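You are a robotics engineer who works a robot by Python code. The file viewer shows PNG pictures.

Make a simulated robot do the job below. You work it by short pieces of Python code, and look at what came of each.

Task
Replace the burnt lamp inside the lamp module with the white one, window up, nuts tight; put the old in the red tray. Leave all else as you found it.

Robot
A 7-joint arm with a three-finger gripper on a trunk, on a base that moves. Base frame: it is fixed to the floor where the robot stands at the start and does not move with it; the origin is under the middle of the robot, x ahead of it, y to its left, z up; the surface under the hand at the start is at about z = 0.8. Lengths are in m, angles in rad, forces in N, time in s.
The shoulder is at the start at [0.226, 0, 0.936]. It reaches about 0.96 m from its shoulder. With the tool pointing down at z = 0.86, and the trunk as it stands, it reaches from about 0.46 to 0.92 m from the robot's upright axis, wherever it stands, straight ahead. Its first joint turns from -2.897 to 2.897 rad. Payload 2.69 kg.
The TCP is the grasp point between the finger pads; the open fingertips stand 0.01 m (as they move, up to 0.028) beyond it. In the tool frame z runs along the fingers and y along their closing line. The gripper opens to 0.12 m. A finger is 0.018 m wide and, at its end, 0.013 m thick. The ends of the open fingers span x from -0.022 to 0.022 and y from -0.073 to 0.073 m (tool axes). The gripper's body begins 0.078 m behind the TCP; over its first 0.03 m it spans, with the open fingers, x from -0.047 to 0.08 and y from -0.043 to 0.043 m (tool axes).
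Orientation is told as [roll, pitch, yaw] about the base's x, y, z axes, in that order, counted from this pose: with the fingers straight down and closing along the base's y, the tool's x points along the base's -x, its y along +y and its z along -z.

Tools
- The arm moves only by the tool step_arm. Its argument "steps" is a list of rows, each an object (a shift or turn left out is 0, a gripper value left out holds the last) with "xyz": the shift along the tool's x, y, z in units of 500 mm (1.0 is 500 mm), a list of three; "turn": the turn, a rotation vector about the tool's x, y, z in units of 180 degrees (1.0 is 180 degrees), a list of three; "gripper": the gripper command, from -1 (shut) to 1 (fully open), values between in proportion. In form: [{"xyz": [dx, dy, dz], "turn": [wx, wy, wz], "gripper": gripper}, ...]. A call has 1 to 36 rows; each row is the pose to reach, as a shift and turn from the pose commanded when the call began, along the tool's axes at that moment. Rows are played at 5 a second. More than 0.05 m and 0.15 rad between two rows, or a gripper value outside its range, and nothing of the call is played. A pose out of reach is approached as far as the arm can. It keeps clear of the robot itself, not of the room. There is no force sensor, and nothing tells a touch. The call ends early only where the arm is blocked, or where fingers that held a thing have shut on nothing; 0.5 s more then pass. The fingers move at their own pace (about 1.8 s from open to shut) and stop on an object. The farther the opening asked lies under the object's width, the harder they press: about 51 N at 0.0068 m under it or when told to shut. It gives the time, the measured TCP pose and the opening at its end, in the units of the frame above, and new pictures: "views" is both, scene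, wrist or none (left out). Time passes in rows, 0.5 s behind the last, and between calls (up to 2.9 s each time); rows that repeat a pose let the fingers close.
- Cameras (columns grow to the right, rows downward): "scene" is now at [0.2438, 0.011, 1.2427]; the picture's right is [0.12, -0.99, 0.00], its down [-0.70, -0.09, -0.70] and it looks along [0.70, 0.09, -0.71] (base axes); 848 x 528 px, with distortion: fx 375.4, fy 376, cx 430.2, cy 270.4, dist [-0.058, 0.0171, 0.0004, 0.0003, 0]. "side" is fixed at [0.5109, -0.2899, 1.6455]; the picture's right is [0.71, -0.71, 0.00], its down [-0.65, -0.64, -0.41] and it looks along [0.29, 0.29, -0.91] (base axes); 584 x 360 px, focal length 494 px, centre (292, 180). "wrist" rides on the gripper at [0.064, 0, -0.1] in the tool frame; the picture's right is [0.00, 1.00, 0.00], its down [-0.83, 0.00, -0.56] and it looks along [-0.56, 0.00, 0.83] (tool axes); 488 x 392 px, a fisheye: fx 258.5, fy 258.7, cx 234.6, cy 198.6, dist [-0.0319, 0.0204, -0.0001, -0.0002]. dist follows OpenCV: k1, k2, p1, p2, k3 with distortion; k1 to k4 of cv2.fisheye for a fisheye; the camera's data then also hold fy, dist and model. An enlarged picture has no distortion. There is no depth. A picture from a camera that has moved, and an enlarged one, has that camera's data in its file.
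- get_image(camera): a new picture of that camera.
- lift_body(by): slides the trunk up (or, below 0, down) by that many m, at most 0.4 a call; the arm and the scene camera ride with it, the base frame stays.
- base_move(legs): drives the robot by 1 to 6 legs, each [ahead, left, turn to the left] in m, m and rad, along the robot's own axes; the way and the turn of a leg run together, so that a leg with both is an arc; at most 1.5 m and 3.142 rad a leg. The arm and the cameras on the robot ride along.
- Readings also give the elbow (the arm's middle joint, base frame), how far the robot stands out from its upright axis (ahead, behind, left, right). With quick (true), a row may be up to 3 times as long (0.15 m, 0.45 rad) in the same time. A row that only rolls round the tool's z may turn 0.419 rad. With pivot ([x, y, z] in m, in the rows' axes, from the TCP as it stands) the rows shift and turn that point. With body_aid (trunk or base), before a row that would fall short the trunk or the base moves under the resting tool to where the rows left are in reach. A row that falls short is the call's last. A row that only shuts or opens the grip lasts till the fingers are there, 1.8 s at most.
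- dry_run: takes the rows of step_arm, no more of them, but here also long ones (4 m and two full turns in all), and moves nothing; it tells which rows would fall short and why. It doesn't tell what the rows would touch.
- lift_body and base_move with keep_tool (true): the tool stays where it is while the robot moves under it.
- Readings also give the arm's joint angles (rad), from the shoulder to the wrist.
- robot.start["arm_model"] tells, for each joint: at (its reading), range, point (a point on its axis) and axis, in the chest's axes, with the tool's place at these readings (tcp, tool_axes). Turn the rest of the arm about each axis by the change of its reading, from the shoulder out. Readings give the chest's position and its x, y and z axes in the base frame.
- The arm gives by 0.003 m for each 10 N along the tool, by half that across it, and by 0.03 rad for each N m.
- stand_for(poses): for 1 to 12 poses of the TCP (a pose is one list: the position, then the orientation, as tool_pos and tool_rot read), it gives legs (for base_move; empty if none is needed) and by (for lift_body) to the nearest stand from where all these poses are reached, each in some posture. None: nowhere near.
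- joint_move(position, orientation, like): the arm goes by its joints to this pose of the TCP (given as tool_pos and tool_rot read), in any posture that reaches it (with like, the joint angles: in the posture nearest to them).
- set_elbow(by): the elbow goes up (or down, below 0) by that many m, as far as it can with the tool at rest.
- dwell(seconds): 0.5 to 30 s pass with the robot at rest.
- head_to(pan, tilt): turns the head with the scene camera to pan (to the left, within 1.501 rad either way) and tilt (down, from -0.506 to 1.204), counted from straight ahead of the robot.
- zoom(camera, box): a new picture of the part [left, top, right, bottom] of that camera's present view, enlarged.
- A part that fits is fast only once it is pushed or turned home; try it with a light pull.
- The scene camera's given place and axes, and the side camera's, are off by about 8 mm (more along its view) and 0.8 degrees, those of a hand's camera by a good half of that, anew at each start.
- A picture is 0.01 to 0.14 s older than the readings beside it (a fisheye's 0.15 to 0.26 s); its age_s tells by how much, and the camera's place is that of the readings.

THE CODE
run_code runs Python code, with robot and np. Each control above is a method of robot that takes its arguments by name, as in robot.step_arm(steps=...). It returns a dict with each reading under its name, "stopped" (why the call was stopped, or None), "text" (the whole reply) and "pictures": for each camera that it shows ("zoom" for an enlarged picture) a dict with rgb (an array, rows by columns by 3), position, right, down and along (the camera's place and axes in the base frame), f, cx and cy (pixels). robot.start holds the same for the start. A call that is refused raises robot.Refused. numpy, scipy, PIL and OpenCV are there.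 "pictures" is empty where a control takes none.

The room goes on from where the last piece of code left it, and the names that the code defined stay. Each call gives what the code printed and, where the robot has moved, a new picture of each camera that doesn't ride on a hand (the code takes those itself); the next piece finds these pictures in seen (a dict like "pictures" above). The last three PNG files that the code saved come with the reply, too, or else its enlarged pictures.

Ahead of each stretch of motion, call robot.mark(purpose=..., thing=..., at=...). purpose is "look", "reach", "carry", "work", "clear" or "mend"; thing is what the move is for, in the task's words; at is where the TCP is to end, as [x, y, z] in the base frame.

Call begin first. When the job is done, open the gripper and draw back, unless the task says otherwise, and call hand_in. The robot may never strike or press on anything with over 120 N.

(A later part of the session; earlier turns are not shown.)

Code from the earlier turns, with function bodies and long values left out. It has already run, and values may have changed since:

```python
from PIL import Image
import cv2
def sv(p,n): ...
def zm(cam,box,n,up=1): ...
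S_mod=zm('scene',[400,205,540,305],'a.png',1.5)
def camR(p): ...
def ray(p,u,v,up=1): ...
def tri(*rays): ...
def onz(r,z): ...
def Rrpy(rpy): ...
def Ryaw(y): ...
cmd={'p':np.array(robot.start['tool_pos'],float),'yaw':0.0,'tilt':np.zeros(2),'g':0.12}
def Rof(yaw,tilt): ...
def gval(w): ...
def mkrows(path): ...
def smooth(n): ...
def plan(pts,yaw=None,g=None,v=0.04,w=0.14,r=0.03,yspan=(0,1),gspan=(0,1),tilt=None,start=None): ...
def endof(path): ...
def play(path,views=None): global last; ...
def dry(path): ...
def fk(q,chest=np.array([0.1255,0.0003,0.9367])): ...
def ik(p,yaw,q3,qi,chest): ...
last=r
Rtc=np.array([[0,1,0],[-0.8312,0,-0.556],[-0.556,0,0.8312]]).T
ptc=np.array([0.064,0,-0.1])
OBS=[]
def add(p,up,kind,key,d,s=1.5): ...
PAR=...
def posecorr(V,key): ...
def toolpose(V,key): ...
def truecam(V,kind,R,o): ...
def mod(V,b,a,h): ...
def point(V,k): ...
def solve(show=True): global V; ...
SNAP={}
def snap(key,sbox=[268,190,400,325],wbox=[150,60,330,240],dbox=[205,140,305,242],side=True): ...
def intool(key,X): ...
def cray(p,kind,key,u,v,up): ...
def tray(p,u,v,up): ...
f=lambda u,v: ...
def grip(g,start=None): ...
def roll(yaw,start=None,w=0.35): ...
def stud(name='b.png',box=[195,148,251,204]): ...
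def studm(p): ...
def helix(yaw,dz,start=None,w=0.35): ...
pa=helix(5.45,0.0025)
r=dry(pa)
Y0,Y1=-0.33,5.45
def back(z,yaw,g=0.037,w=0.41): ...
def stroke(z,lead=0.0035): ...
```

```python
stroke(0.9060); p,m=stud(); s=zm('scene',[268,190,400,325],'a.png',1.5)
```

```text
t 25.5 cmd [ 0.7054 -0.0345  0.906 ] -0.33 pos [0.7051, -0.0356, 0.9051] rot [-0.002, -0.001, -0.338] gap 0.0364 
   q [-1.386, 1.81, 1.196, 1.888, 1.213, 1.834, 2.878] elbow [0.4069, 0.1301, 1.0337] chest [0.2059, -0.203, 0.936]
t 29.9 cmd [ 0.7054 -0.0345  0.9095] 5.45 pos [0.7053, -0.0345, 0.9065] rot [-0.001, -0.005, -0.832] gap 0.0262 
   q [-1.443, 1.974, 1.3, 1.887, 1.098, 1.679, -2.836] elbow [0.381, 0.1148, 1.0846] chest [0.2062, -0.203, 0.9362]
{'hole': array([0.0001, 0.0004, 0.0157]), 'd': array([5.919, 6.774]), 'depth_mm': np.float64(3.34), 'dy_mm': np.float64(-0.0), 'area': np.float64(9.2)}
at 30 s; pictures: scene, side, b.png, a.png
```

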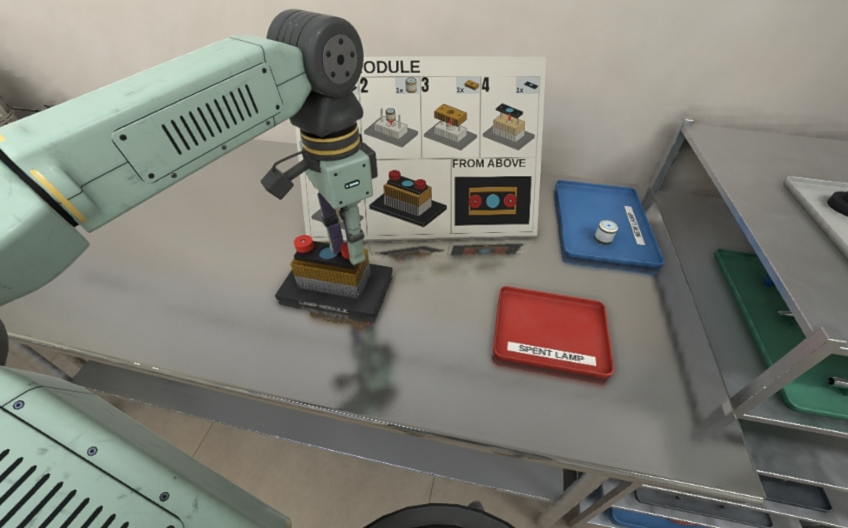

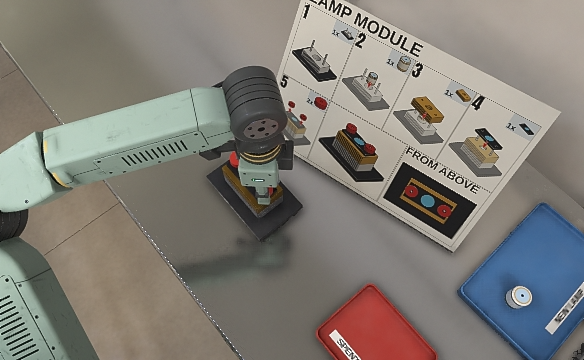

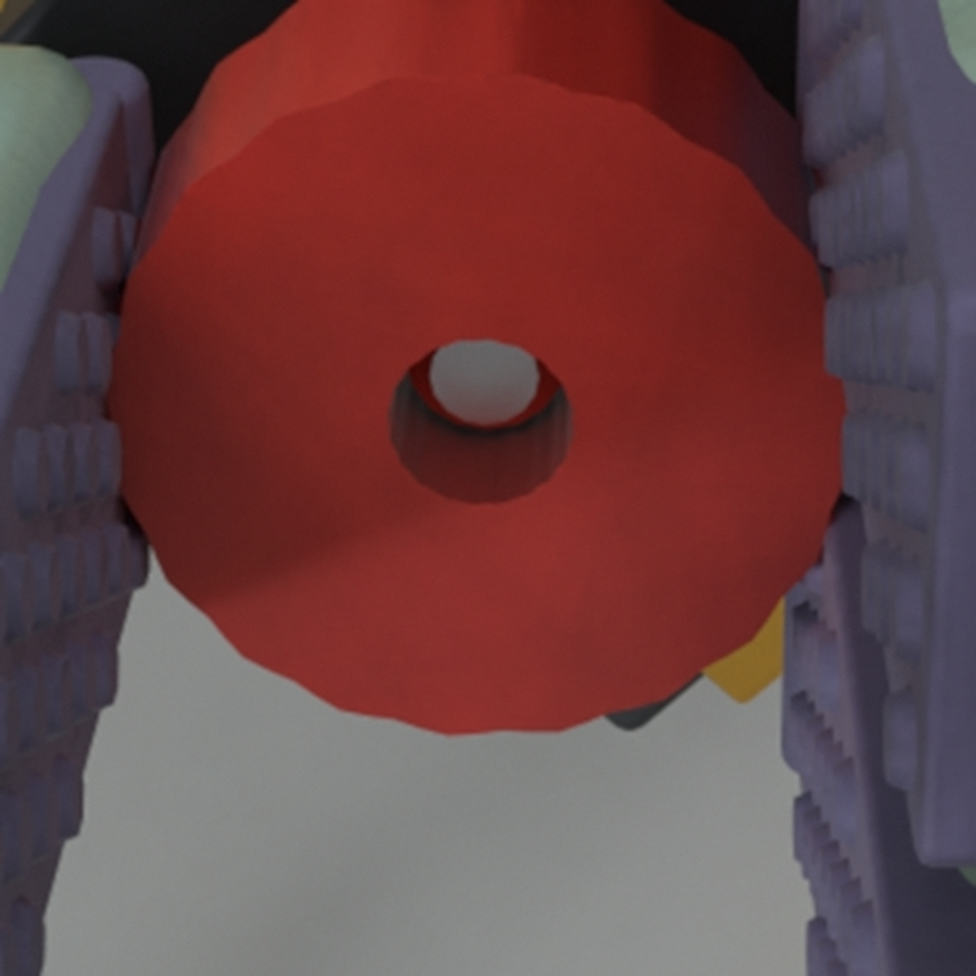

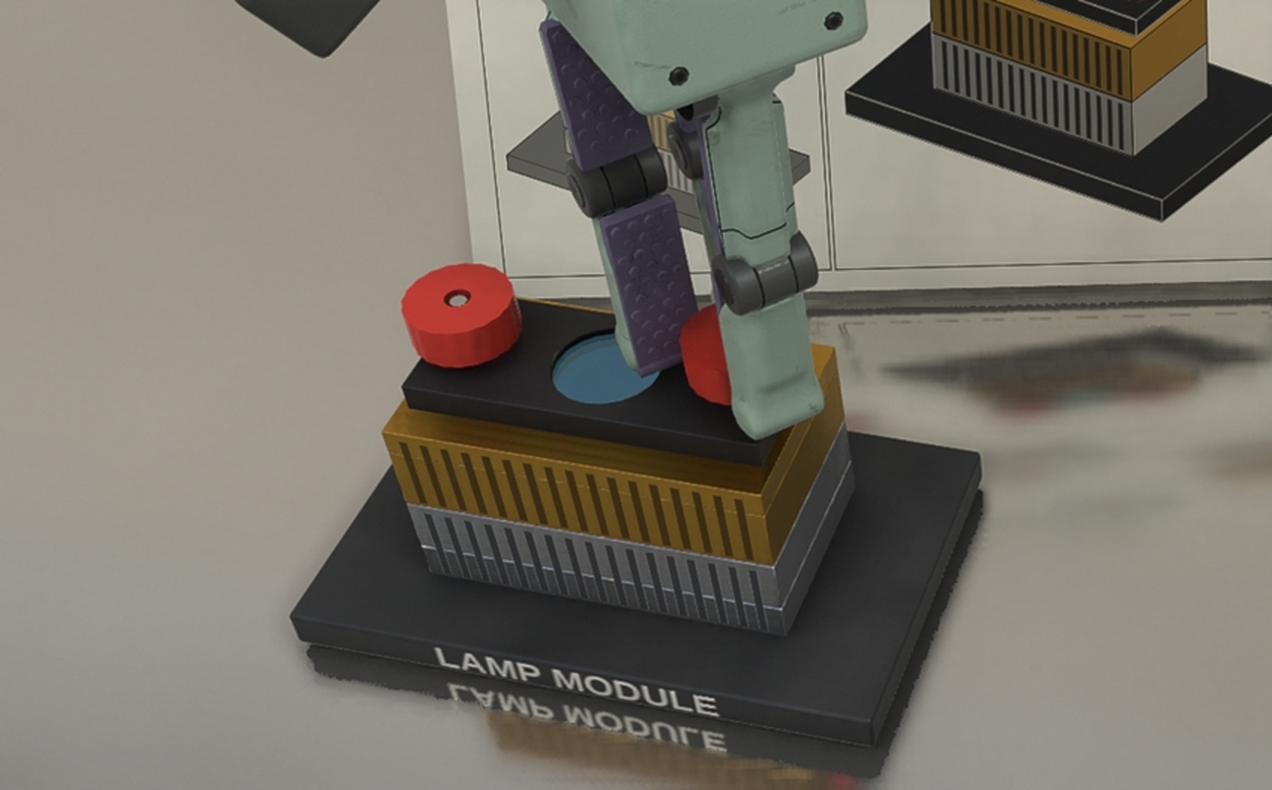

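```python
def studdepth(p):
    a=cv2.GaussianBlur(p['rgb'],(0,0),1).astype(float); m=studm(p); H=m['hole']
    R,o=truecam(V,'wrist',Rtc,ptc); q=R.T@(H-o); c=np.array([q[0]/q[2]*p['f']+p['cx'],q[1]/q[2]*p['f']+p['cy']])-0.5; sc=p['f']/q[2]*1e-3
    u=int(round(c[0])); v0=int(c[1]-3.2*sc); v1=int(c[1]+3*sc); g=a[v0:v1,u-4:u+5,1].mean(1)
    i=np.argmin(np.diff(g)); dg=-np.diff(g); w=np.clip(dg[max(0,i-3):i+4],0,None); ve=v0+0.5+(np.arange(max(0,i-3),max(0,i-3)+len(w))*w).sum()/w.sum()
    o,dd=tray(p,u,ve,1); S=o+dd*(H[0]-0.00205-o[0])/dd[0]; d=(S[2]-H[2])*1e3; print('edge depth',round(d,2),'contrast',dg[i].round(1)); return d
d=studdepth(p); nR=3
for k in range(3):
    stroke(0.9042+0.00092*nR); nR+=1
    p,m=stud(); d1=studdepth(p); lag=cmd['p'][2]-last['tool_pos'][2]; print('stroke',nR,'lag',lag)
    if d1-d>1.5 or d1-d<0.5 or lag<0.0016: break
    d=d1
s=zm('scene',[268,190,400,325],'a.png',1.5)
```

```text
{'hole': array([0.0001, 0.0004, 0.0157]), 'd': array([5.919, 6.774]), 'depth_mm': np.float64(3.34), 'dy_mm': np.float64(-0.0), 'area': np.float64(9.2)}
edge depth 3.68 contrast 11.8
t 34.2 cmd [ 0.7054 -0.0345  0.907 ] -0.33 pos [0.7067, -0.0359, 0.906] rot [-0.003, -0.002, -0.332] gap 0.0363 
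   q [-1.384, 1.812, 1.194, 1.883, 1.213, 1.838, 2.88] elbow [0.4041, 0.1319, 1.0339] chest [0.2059, -0.203, 0.9358]
t 38.7 cmd [ 0.7054 -0.0345  0.9105] 5.45 pos [0.7051, -0.036, 0.9088] rot [-0.002, 0.0, -0.835] gap 0.0259 
   q [-1.44, 1.965, 1.297, 1.885, 1.103, 1.689, -2.838] elbow [0.3834, 0.1192, 1.0832] chest [0.206, -0.204, 0.937]
{'hole': array([0.0001, 0.0003, 0.0157]), 'd': array([5.8997, 6.7519]), 'depth_mm': np.float64(4.38), 'dy_mm': np.float64(0.0), 'area': np.float64(5.5)}
{'hole': array([0.0001, 0.0003, 0.0157]), 'd': array([5.8997, 6.7519]), 'depth_mm': np.float64(4.38), 'dy_mm': np.float64(0.0), 'area': np.float64(5.5)}
edge depth 4.62 contrast 7.0
stroke 4 lag 0.0016599999999998838
t 42.8 cmd [ 0.7054 -0.0345  0.9079] -0.33 pos [0.7048, -0.0355, 0.9085] rot [-0.003, -0.001, -0.335] gap 0.0364 
   q [-1.382, 1.801, 1.189, 1.887, 1.218, 1.845, 2.876] elbow [0.401, 0.1308, 1.0352] chest [0.2058, -0.2038, 0.9368]
t 47.2 cmd [ 0.7054 -0.0345  0.9114] 5.45 pos [0.7046, -0.0349, 0.9113] rot [0.002, 0.002, -0.833] gap 0.0262 
   q [-1.445, 1.997, 1.306, 1.88, 1.086, 1.674, -2.827] elbow [0.3798, 0.1138, 1.0935] chest [0.2057, -0.2026, 0.9371]
{'hole': array([-0.0006,  0.0003,  0.0157]), 'd': array([5.7432, 6.6908]), 'depth_mm': np.float64(3.53), 'dy_mm': np.float64(-0.25), 'area': np.float64(5.2)}
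{'hole': array([-0.0006,  0.0003,  0.0157]), 'd': array([5.7432, 6.6908]), 'depth_mm': np.float64(3.53), 'dy_mm': np.float64(-0.25), 'area': np.float64(5.2)}
edge depth 10.42 contrast 6.6
stroke 5 lag 7.999999999996898e-05
at 47 s; pictures: scene, side, b.png, a.png
```

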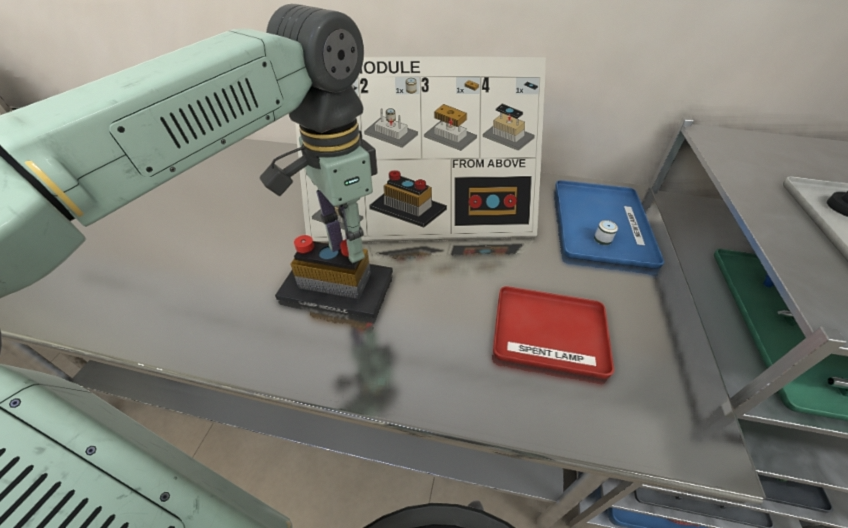

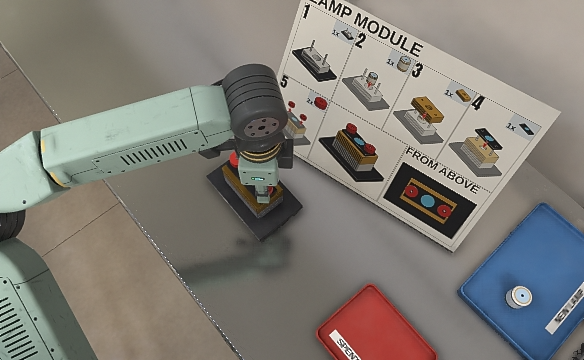

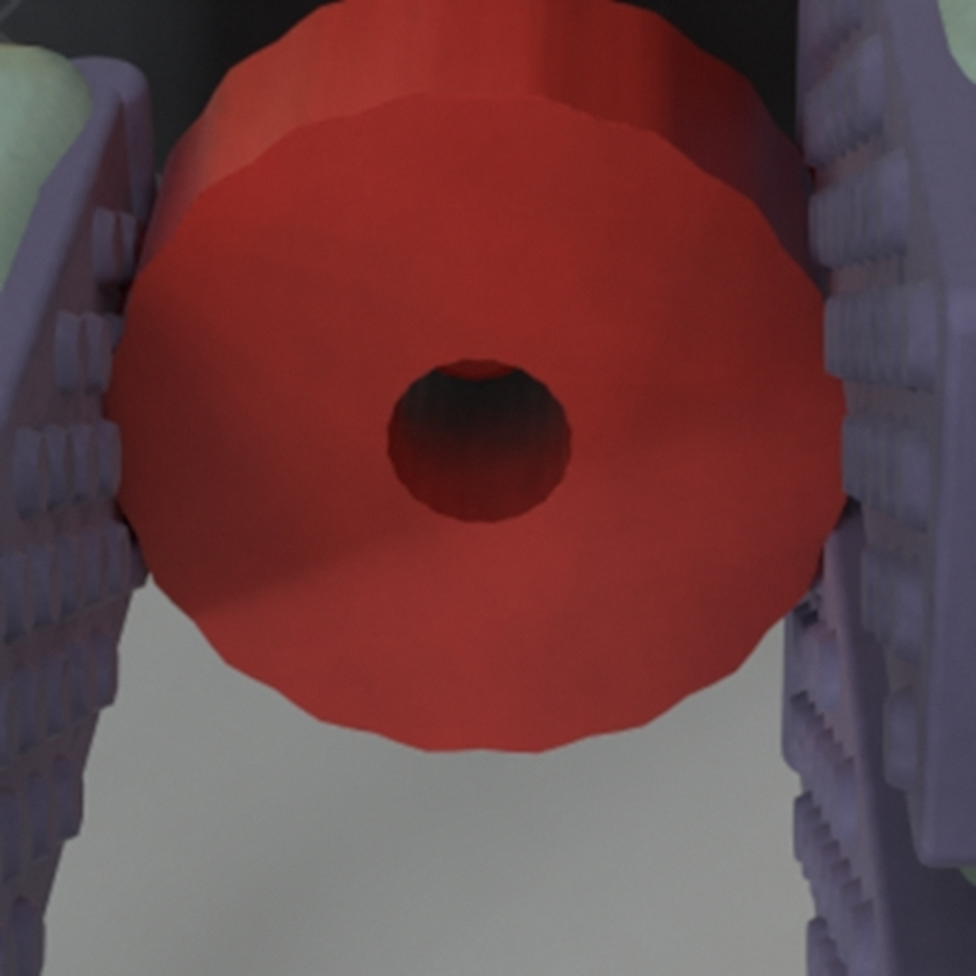

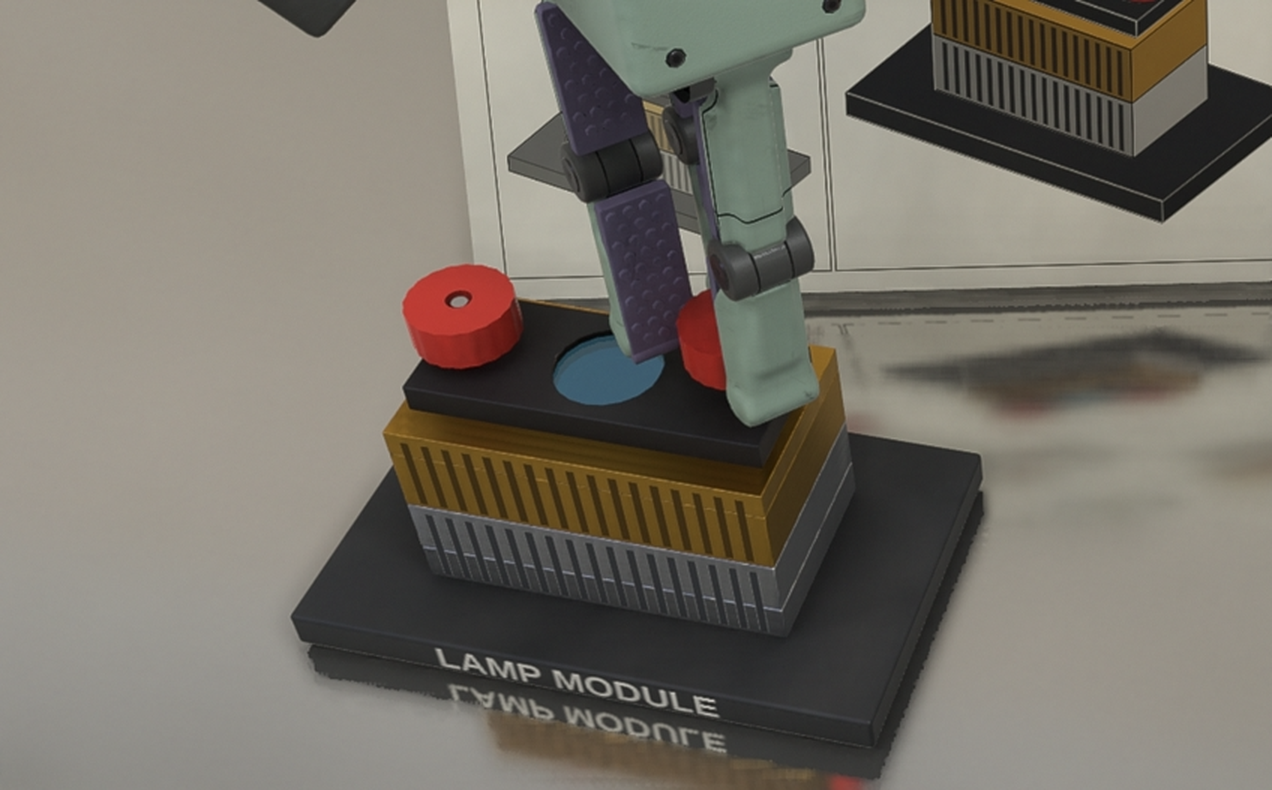

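```python
def heightat(r,xy):
    o,d=r; t=((np.array(xy[:2])-o[:2])@d[:2])/(d[:2]@d[:2]); return o+t*d
T=onz(cray(S_mod,'scene','s0',825,221,1.5),point(V,'nutR')[2]); B=heightat(cray(S_mod,'scene','s0',820,262,1.5),T); print('knurl height',T[2]-B[2])
robot.mark(purpose='carry',thing='right nut',at=[0.60,-0.04,0.833])
play(plan([[0.7054,-0.0345,0.94]],v=0.01)); s=snap('6',wbox=[130,30,360,260],side=False)
```

```text
knurl height 0.01013174141597084
t 48.3 cmd [ 0.7054 -0.0345  0.94  ] 5.45 pos [0.7044, -0.0356, 0.942] rot [0.0, 0.002, -0.837] gap 0.0262 
   q [-1.419, 1.969, 1.223, 1.833, 1.089, 1.775, -2.843] elbow [0.3889, 0.1147, 1.0862] chest [0.2057, -0.2026, 0.9372]
at 48 s; pictures: scene, side, a.png, c.png
```

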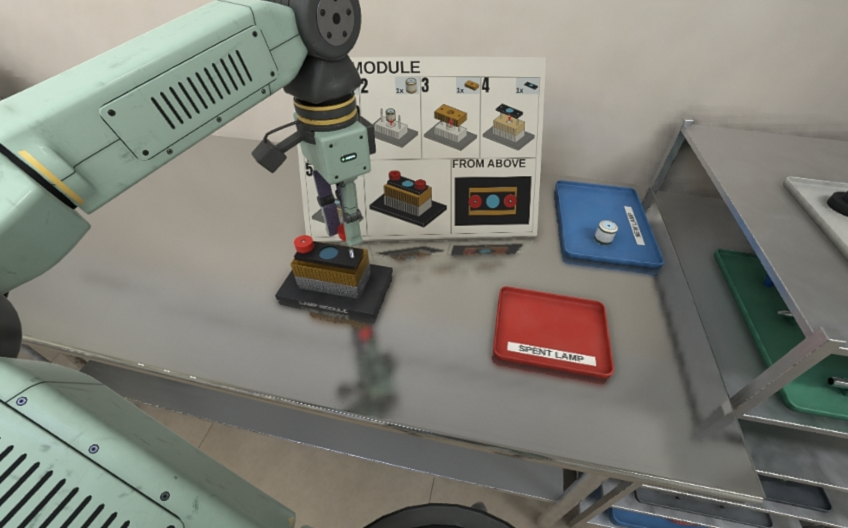

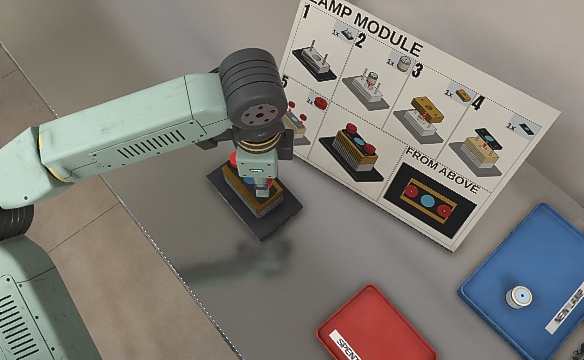

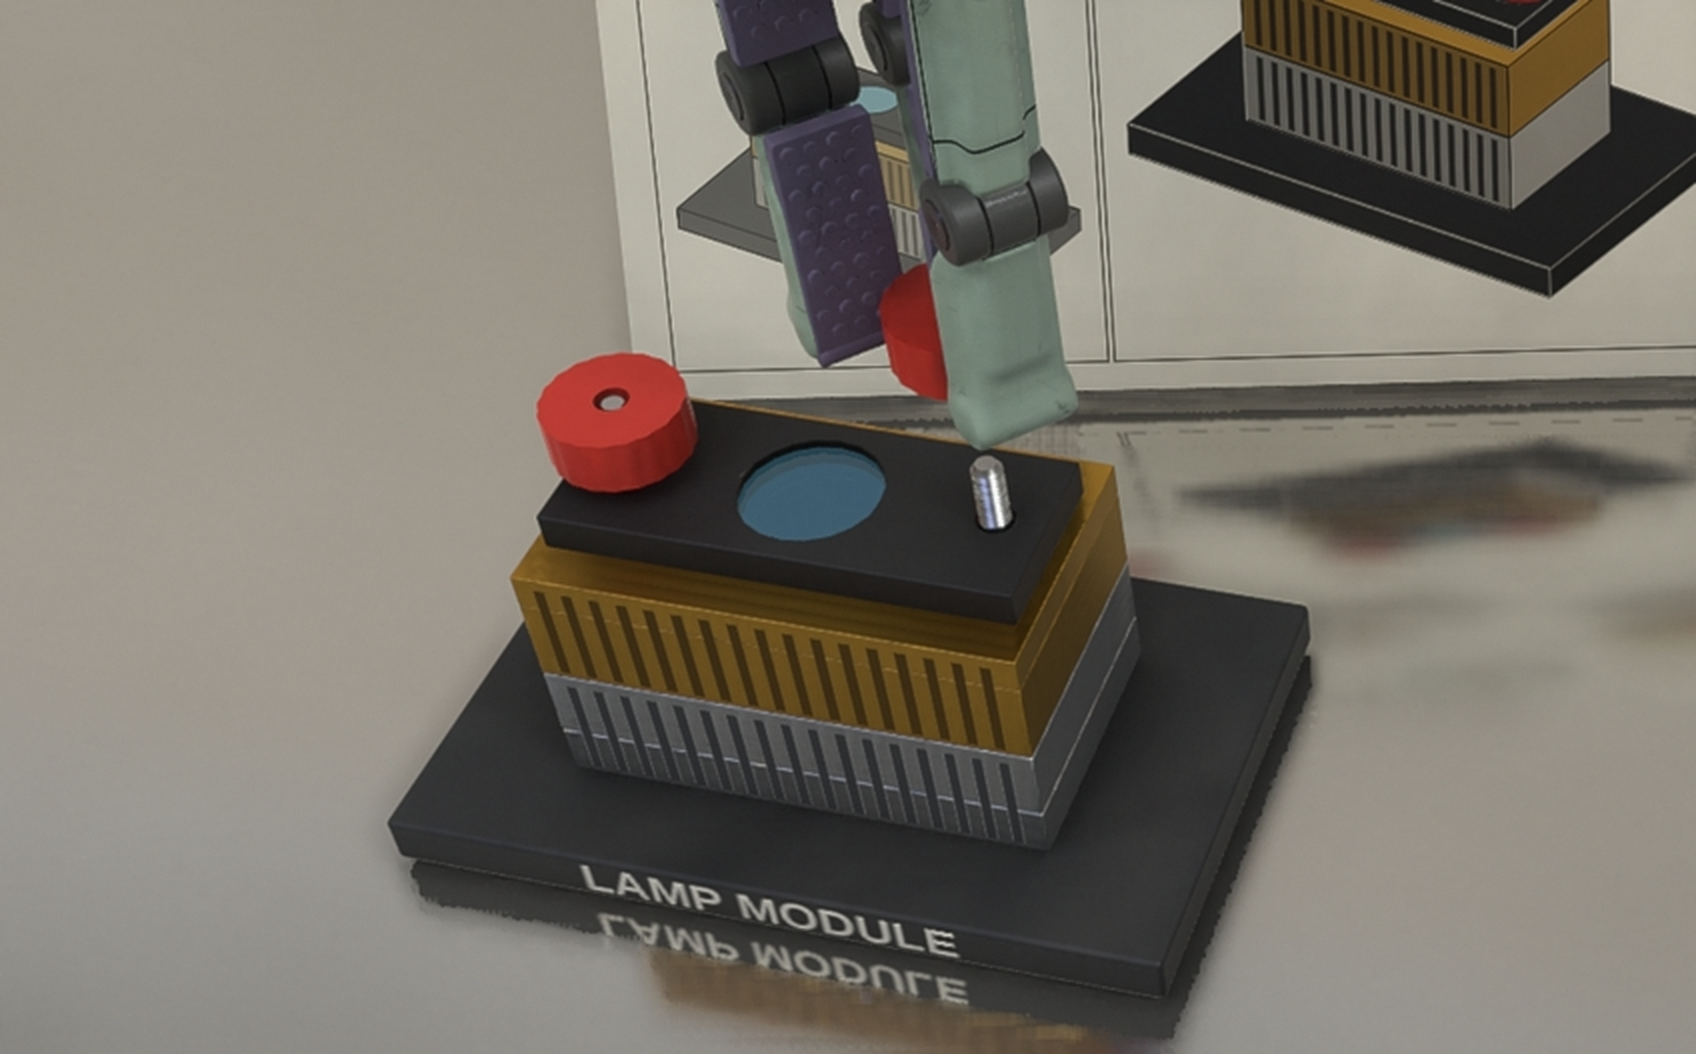

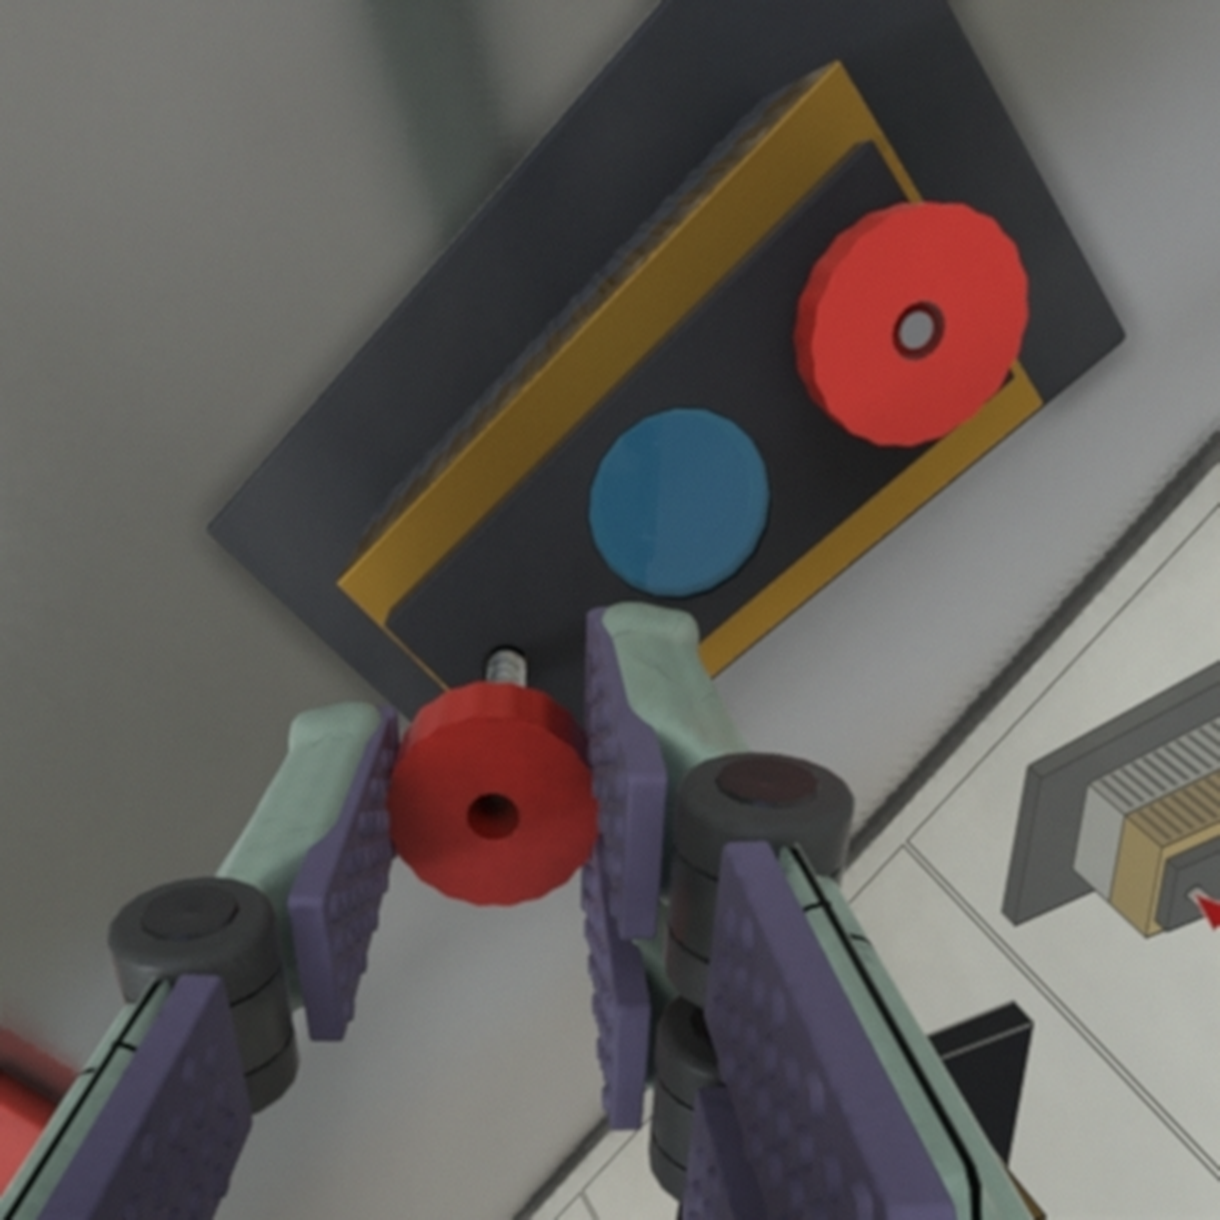

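```python
add(SNAP['6']['w'],2.5,'wrist','w6',dict(baseFR=(207,528),baseBL=(1127,335),goldFR=(337,583),goldFL=(837,61),goldBL=(1044,402),nutL=(919,330)),1.5)
add(SNAP['4']['w'],2.5,'wrist','w4',dict(baseFR=(964,656),goldBR=(458,368),stBR=(472,310),plBR=(481,495)),2)
add(SNAP['5']['w'],2.5,'wrist','w5',dict(baseFR=(20,483),goldFR=(211,584),goldBR=(611,914),baseBR=(565,925)),2)
solve(2); print(point(V,'nutR'),point(V,'nutL'))
PARK={'R':np.array([0.60,-0.045]),'L':np.array([0.605,0.035])}
x,y=PARK['R']; zN=V['c'][2]+0.015+0.0155
pa=plan([[0.66,-0.04,0.942],[x,y,0.91],[x,y,zN+0.012]],yaw=2.75,v=0.03,yspan=(0,0.93),w=0.145)
pa+=plan([[x,y,zN]],v=0.005,start=endof(pa)); print(len(pa),zN)
r=dry(pa)
if 'every row' in r['text']:
    robot.mark(purpose='carry',thing='right nut',at=[x,y,zN]); play(pa)
    s=snap('7',sbox=[290,290,390,380],side=False)
```

```text
rms 0.8715660895114669 [('s2', 'sbFR', array([2.6, 1.9])), ('d', 'plFR', array([0.7, 3. ])), ('w4', 'baseFR', array([-2.2,  4.9]))]
c [0.7089 0.0026 0.8017] +- [0.0004 0.0003 0.0011]
yaw [-0.0796] +- [0.0024]
base [0.1598 0.099  0.0097] +- [0.0004 0.0003 0.0003]
blk [0.0999 0.0555] +- [0.0003 0.0002]
h [0.0373 0.0633 0.0712 0.0863] +- [0.0003 0.0003 0.0004 0.0004]
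pl [0.0937 0.0375] +- [0.0003 0.0003]
sp [0.0744] +- [0.0003]
lamp [ 0.8875 -0.4492  0.8357] +- [0.0016 0.0011 0.0016]
tip [0.0277] +- [0.001]
fw [0.0002 0.0002] +- [0.0001 0.0001]
scene [ 0.003  -0.0039 -0.0033 -0.0001  0.0027 -0.014 ] +- [0.0013 0.0017 0.0016 0.0026 0.0021 0.0017]
side [ 0.0016  0.0097 -0.0032  0.008   0.0007 -0.0078] +- [0.0022 0.0025 0.0021 0.0029 0.0025 0.0024]
wrist [ 0.0068  0.0021 -0.0012 -0.0076 -0.      0.0034] +- [0.0003 0.0006 0.001  0.0017 0.0018 0.0022]
ns0 [-0.0003  0.0001  0.      0.      0.0001  0.0001] +- [0.0005 0.0004 0.0004 0.0005 0.0005 0.0005]
ns2 [ 0.0003 -0.0001  0.     -0.0001 -0.0001 -0.0001] +- [0.0005 0.0004 0.0004 0.0005 0.0005 0.0005]
nw2 [ 0.0004  0.0015 -0.0001  0.0002  0.001   0.0037] +- [0.0003 0.0003 0.0003 0.0016 0.0016 0.0019]
nw1 [-0.0001  0.0001 -0.0001  0.0005  0.0005  0.0005] +- [0.0005 0.0005 0.0005 0.002  0.0018 0.0019]
nw0 [-0.      0.     -0.     -0.      0.0001  0.0002] +- [0.0005 0.0005 0.0005 0.0018 0.0018 0.0019]
nw3 [ 0.0005 -0.0001  0.0003 -0.0009  0.      0.0006] +- [0.0003 0.0003 0.0004 0.0018 0.0017 0.0017]
nw6 [ 0.0005  0.0001 -0.0003 -0.0004 -0.001   0.0043] +- [0.0003 0.0003 0.0004 0.0017 0.0018 0.0021]
nw4 [-0.0017 -0.0012  0.0001  0.0001  0.0014 -0.0084] +- [0.0005 0.0004 0.0005 0.0019 0.0021 0.0055]
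nw5 [-0.0003 -0.0002  0.     -0.     -0.0001 -0.0383] +- [0.0003 0.0003 0.0004 0.0019 0.0018 0.0055]
[ 0.706  -0.0345  0.888 ] [0.7119 0.0397 0.888 ]
25 0.8322309279714268
every row is in reach
t 53.6 cmd [ 0.6    -0.045   0.8322] 2.75 pos [0.6006, -0.0459, 0.8311] rot [0.003, -0.002, 2.755] gap 0.0262 
   q [-1.691, 1.789, 1.258, 2.297, 1.197, 1.651, -0.271] elbow [0.298, 0.1471, 1.0246] chest [0.2057, -0.2026, 0.9376]
at 54 s; pictures: scene, side, a.png, c.png
```

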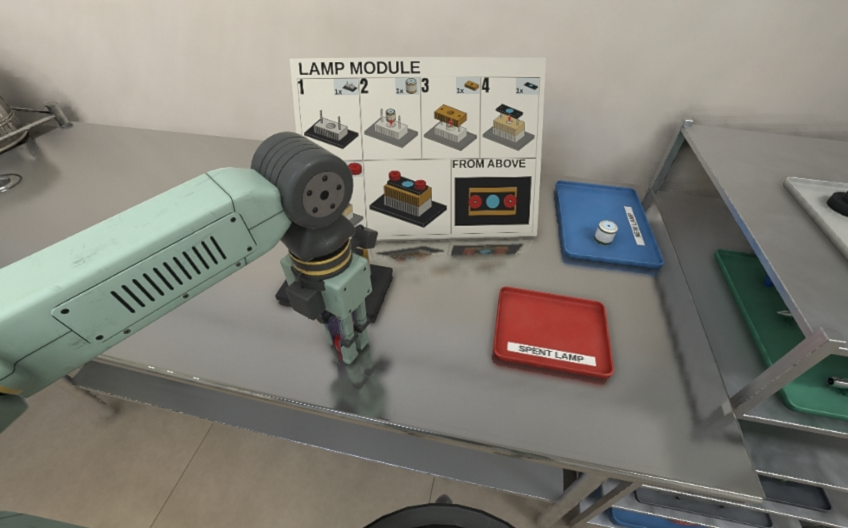

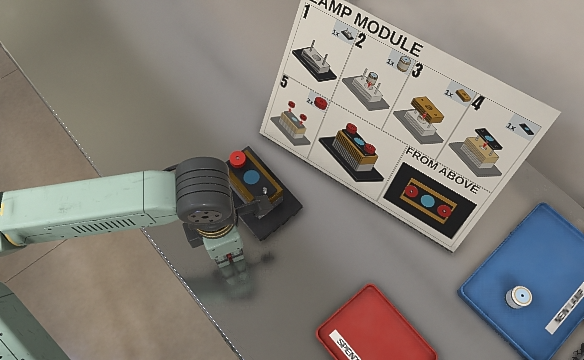

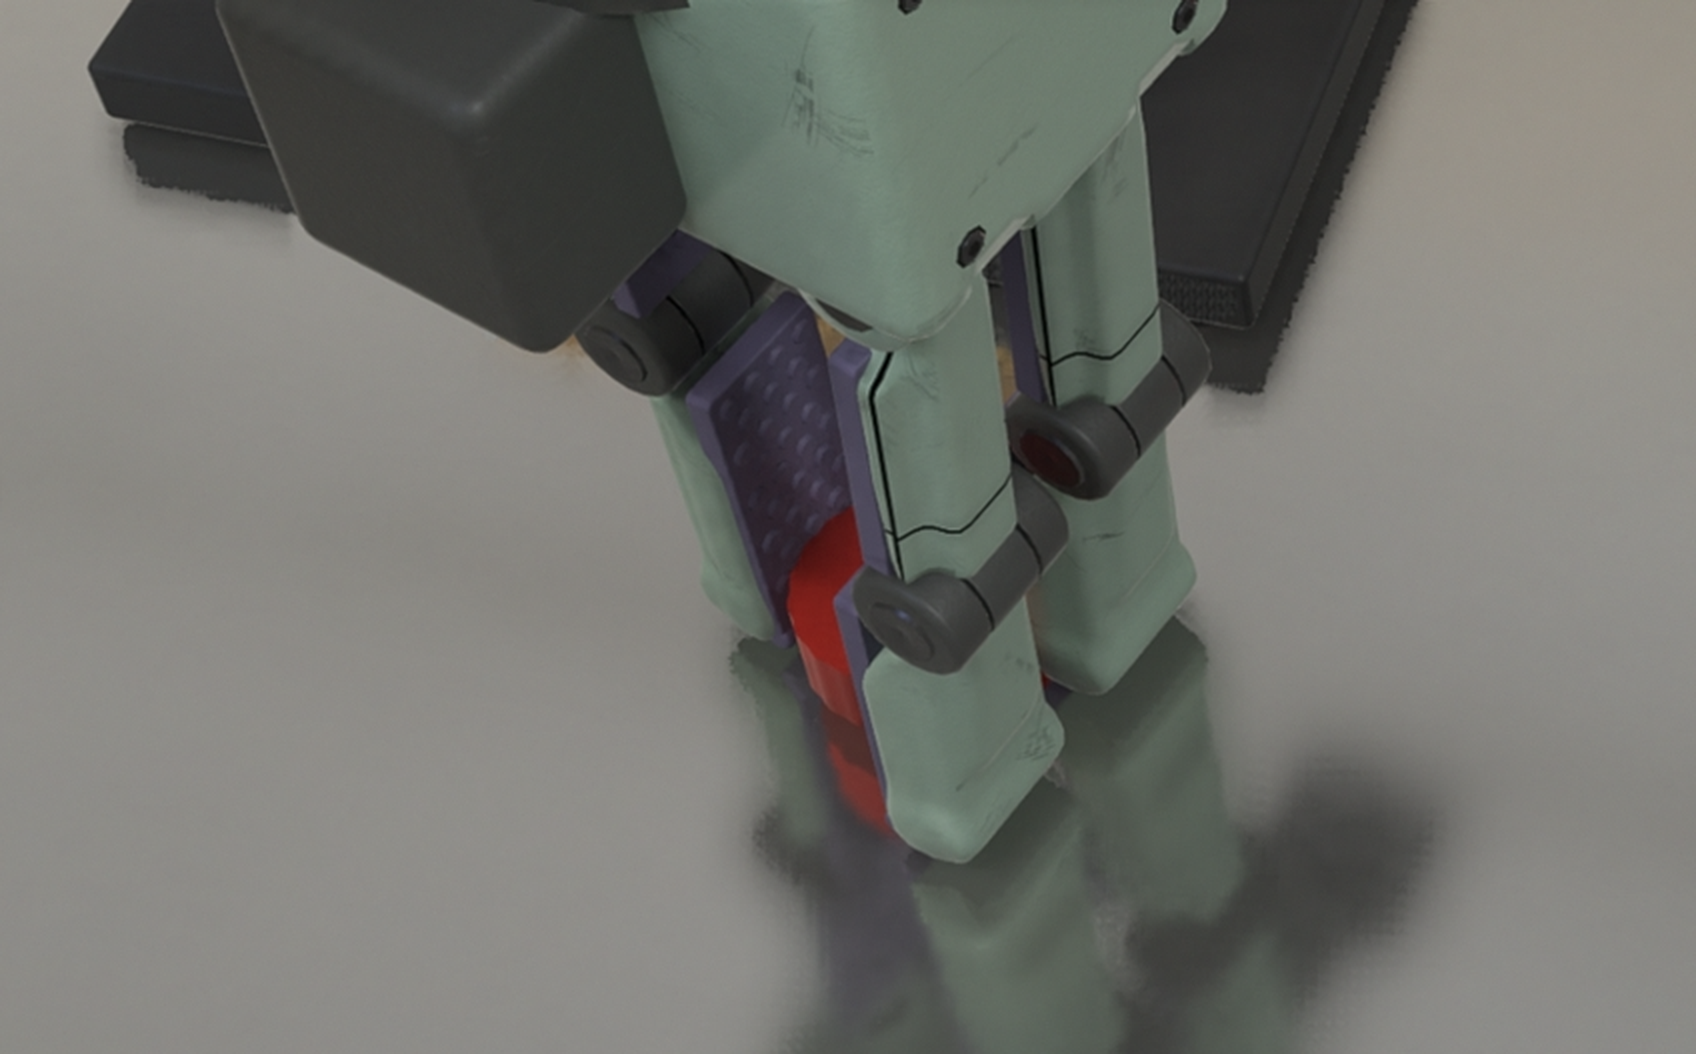

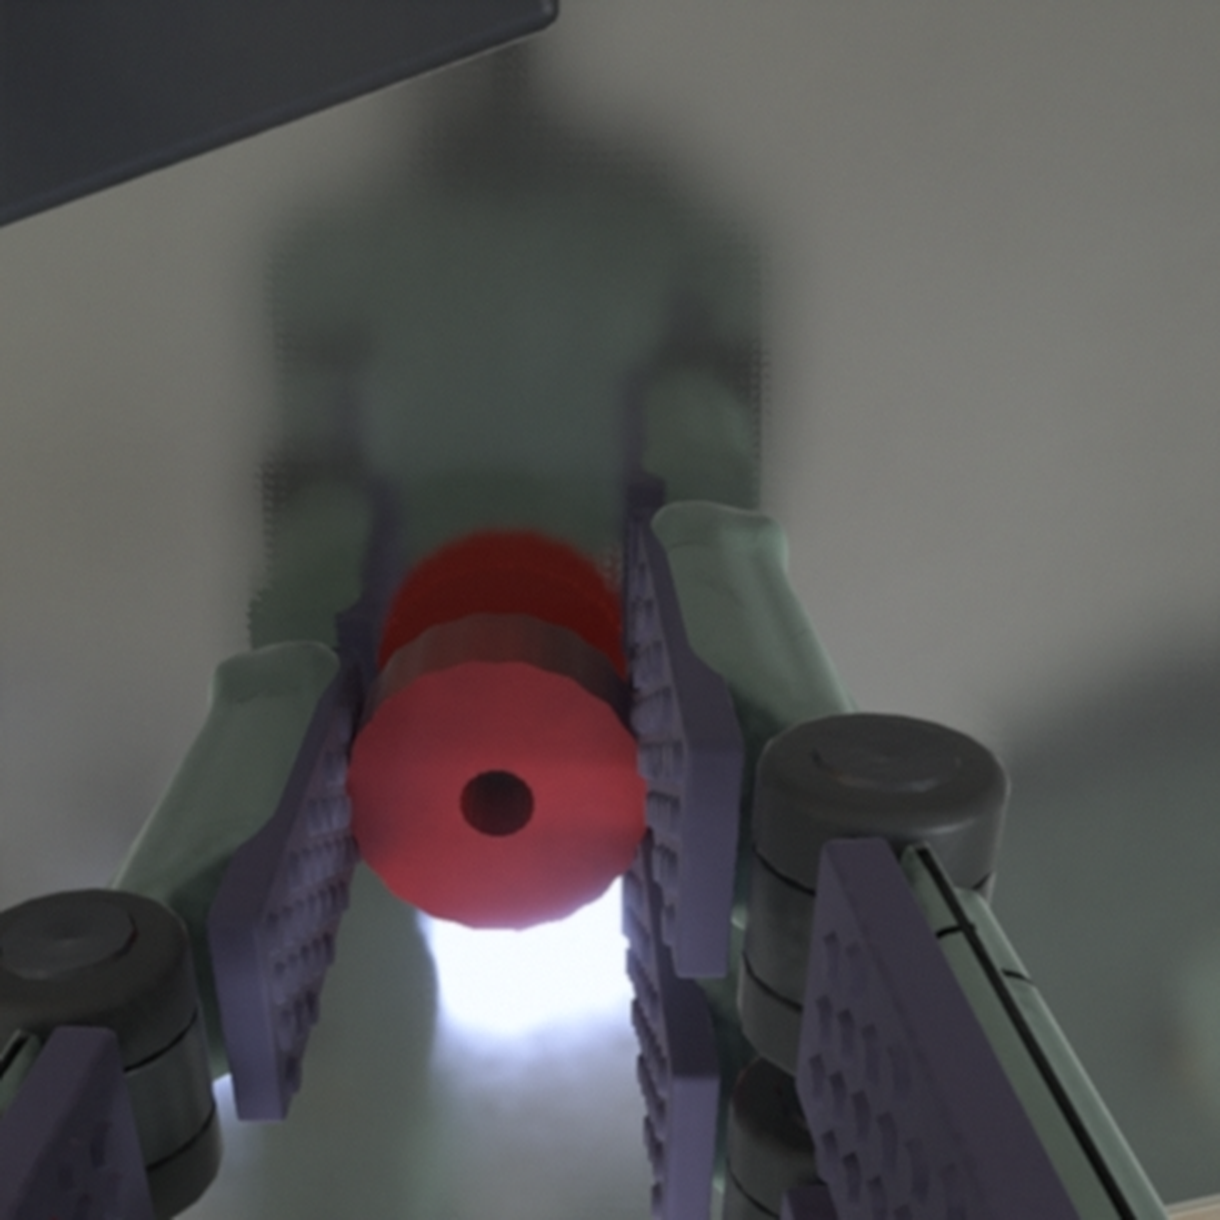

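```python
w=SNAP['7']['w']; T=onz(tray(w,497,661,2.5),0.0157)
for v in (614,563,531):
    o,d=tray(w,503,v,2.5); print(v,(o+d*(T[0]-o[0])/d[0])[2]-0.0157)
p=zm('side',[268,85,335,140],'a.png',2)
p=zm('scene',[315,325,375,375],'b.png',1.5)
```

```text
614 0.010653431147606217
563 0.024049461835330153
531 0.033643554694399884
at 54 s; pictures: a.png, b.png
```

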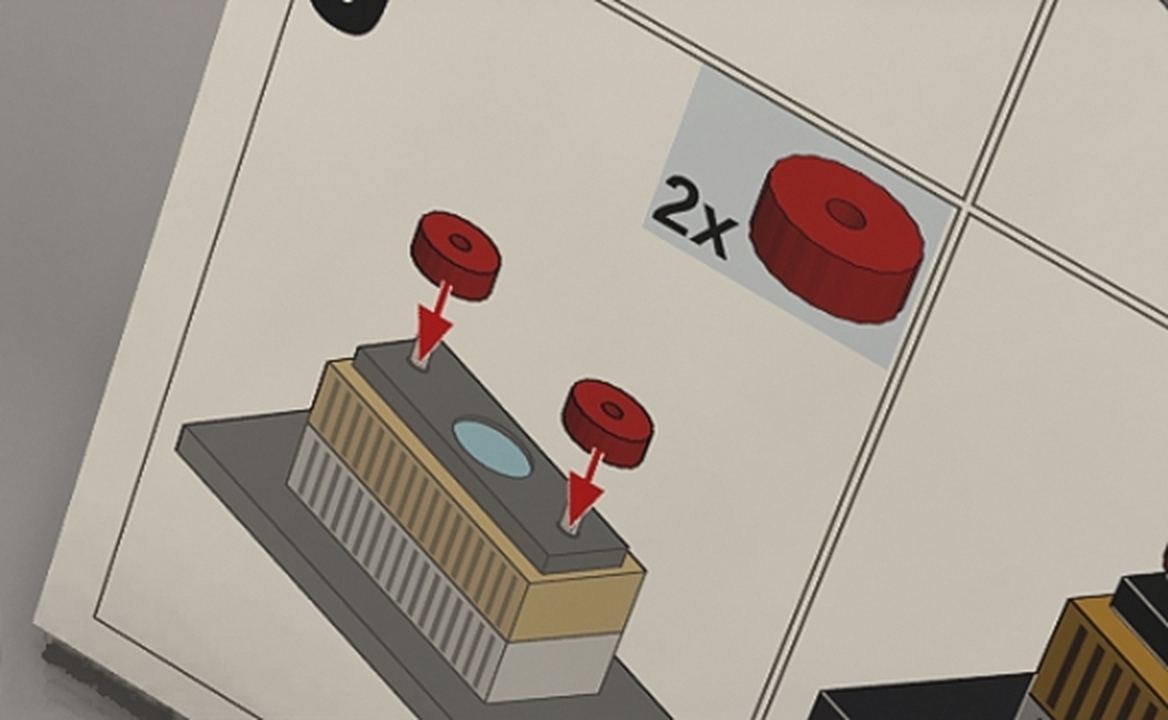

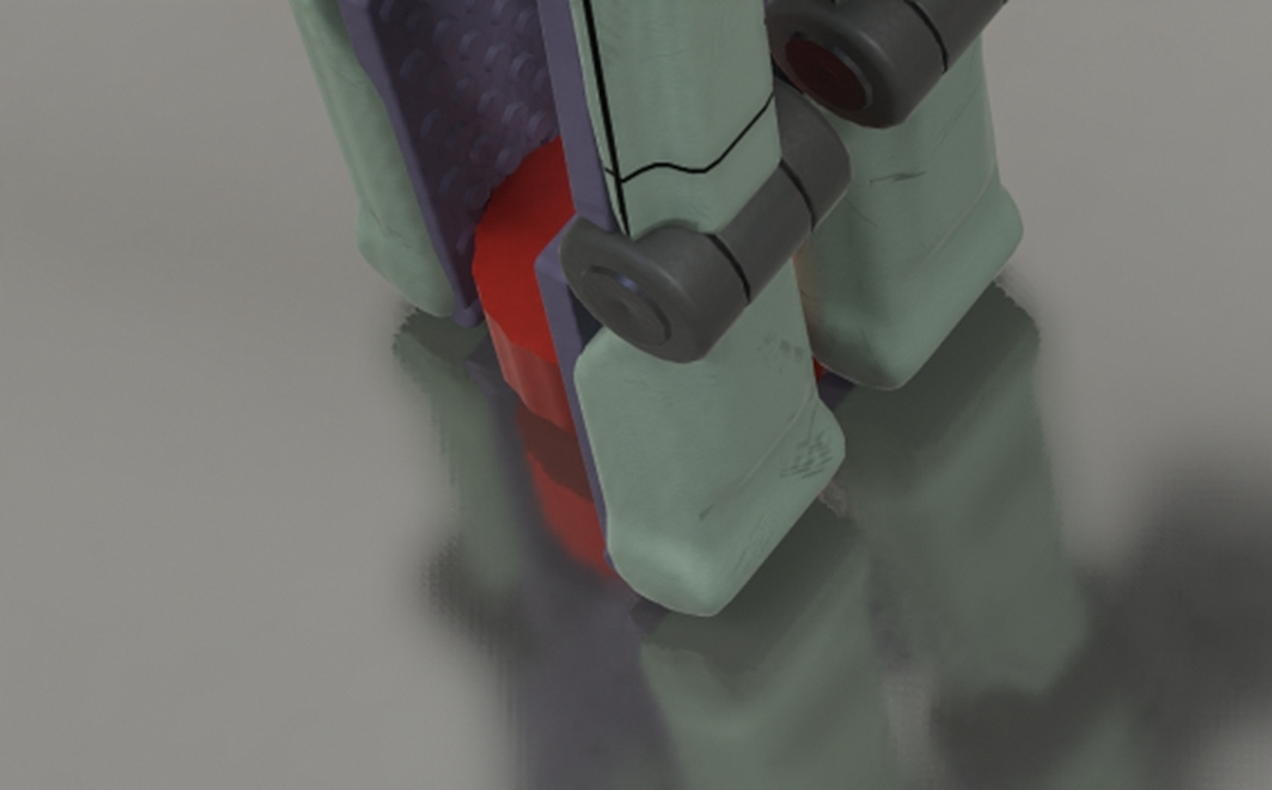

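```python
OBS[:]=[o for o in OBS if o[3] not in('w4','w5')]; PAR.pop('nw4'); PAR.pop('nw5')
x,y=PARK['R']; zN=0.8306
play([(np.array([x,y,zN]),cmd['yaw'],None,cmd['tilt'])])
robot.mark(purpose='clear',thing='right nut',at=[x,y,0.86])
a=grip(0.042); a+=plan([[x,y,0.86]],v=0.012); play(a)
NL=np.array([0.7113,0.0397]); NR=np.array([0.7054,-0.0345])
pa=plan([[x+0.005,y+0.004,0.94],[NL[0]-0.005,NL[1]-0.004,0.945],[*NL,0.928]],yaw=-0.17,v=0.03,w=0.145,r=0.04,yspan=(0.02,0.97))
r=dry(pa)
if 'every row' in r['text']:
    robot.mark(purpose='reach',thing='left nut',at=[*NL,0.904]); play(pa)
```

```text
t 54.1 cmd [ 0.6    -0.045   0.8306] 2.75 pos [0.5994, -0.0456, 0.8306] rot [0.003, -0.002, 2.755] gap 0.0262 
   q [-1.691, 1.787, 1.262, 2.299, 1.201, 1.649, -0.271] elbow [0.298, 0.1471, 1.0246] chest [0.2057, -0.2026, 0.9376]
t 55.7 cmd [ 0.6   -0.045  0.86 ] 2.75 pos [0.5979, -0.0458, 0.8597] rot [0.001, -0.001, 2.744] gap 0.0417 
   q [-1.695, 1.817, 1.194, 2.269, 1.134, 1.688, -0.255] elbow [0.2956, 0.1447, 1.0365] chest [0.2057, -0.2026, 0.9376]
every row is in reach
t 60.7 cmd [0.7113 0.0397 0.928 ] -0.17 pos [0.7101, 0.0394, 0.9281] rot [-0.004, 0.002, -0.174] gap 0.0417 
   q [-1.449, 1.864, 1.23, 1.714, 1.215, 1.852, 2.948] elbow [0.3818, 0.1329, 1.0486] chest [0.2043, -0.2025, 0.9371]
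at 61 s; pictures: scene, side
```

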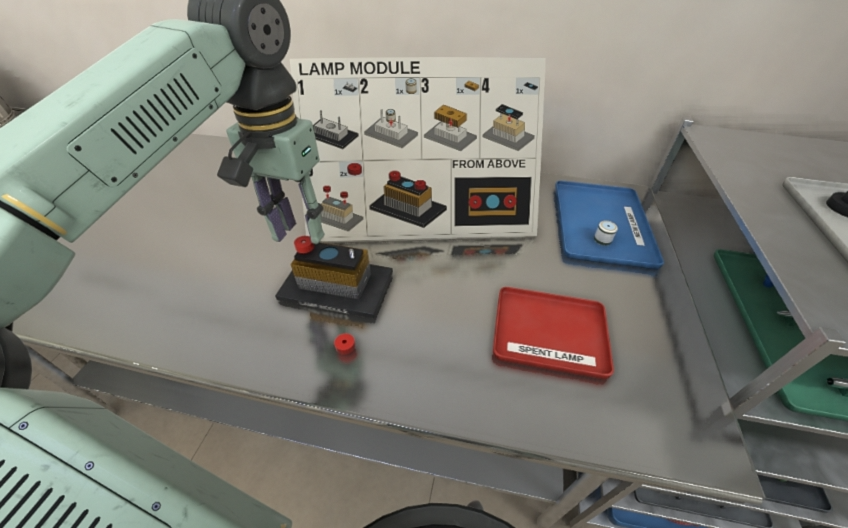

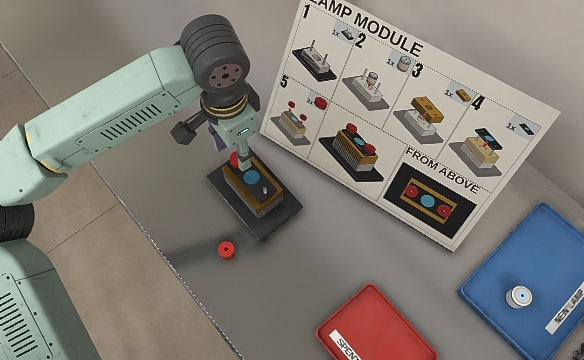

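```python
s=snap('8',sbox=[255,200,400,370],wbox=[100,40,320,260],side=False)
```

```text
at 61 s; pictures: a.png, c.png
```

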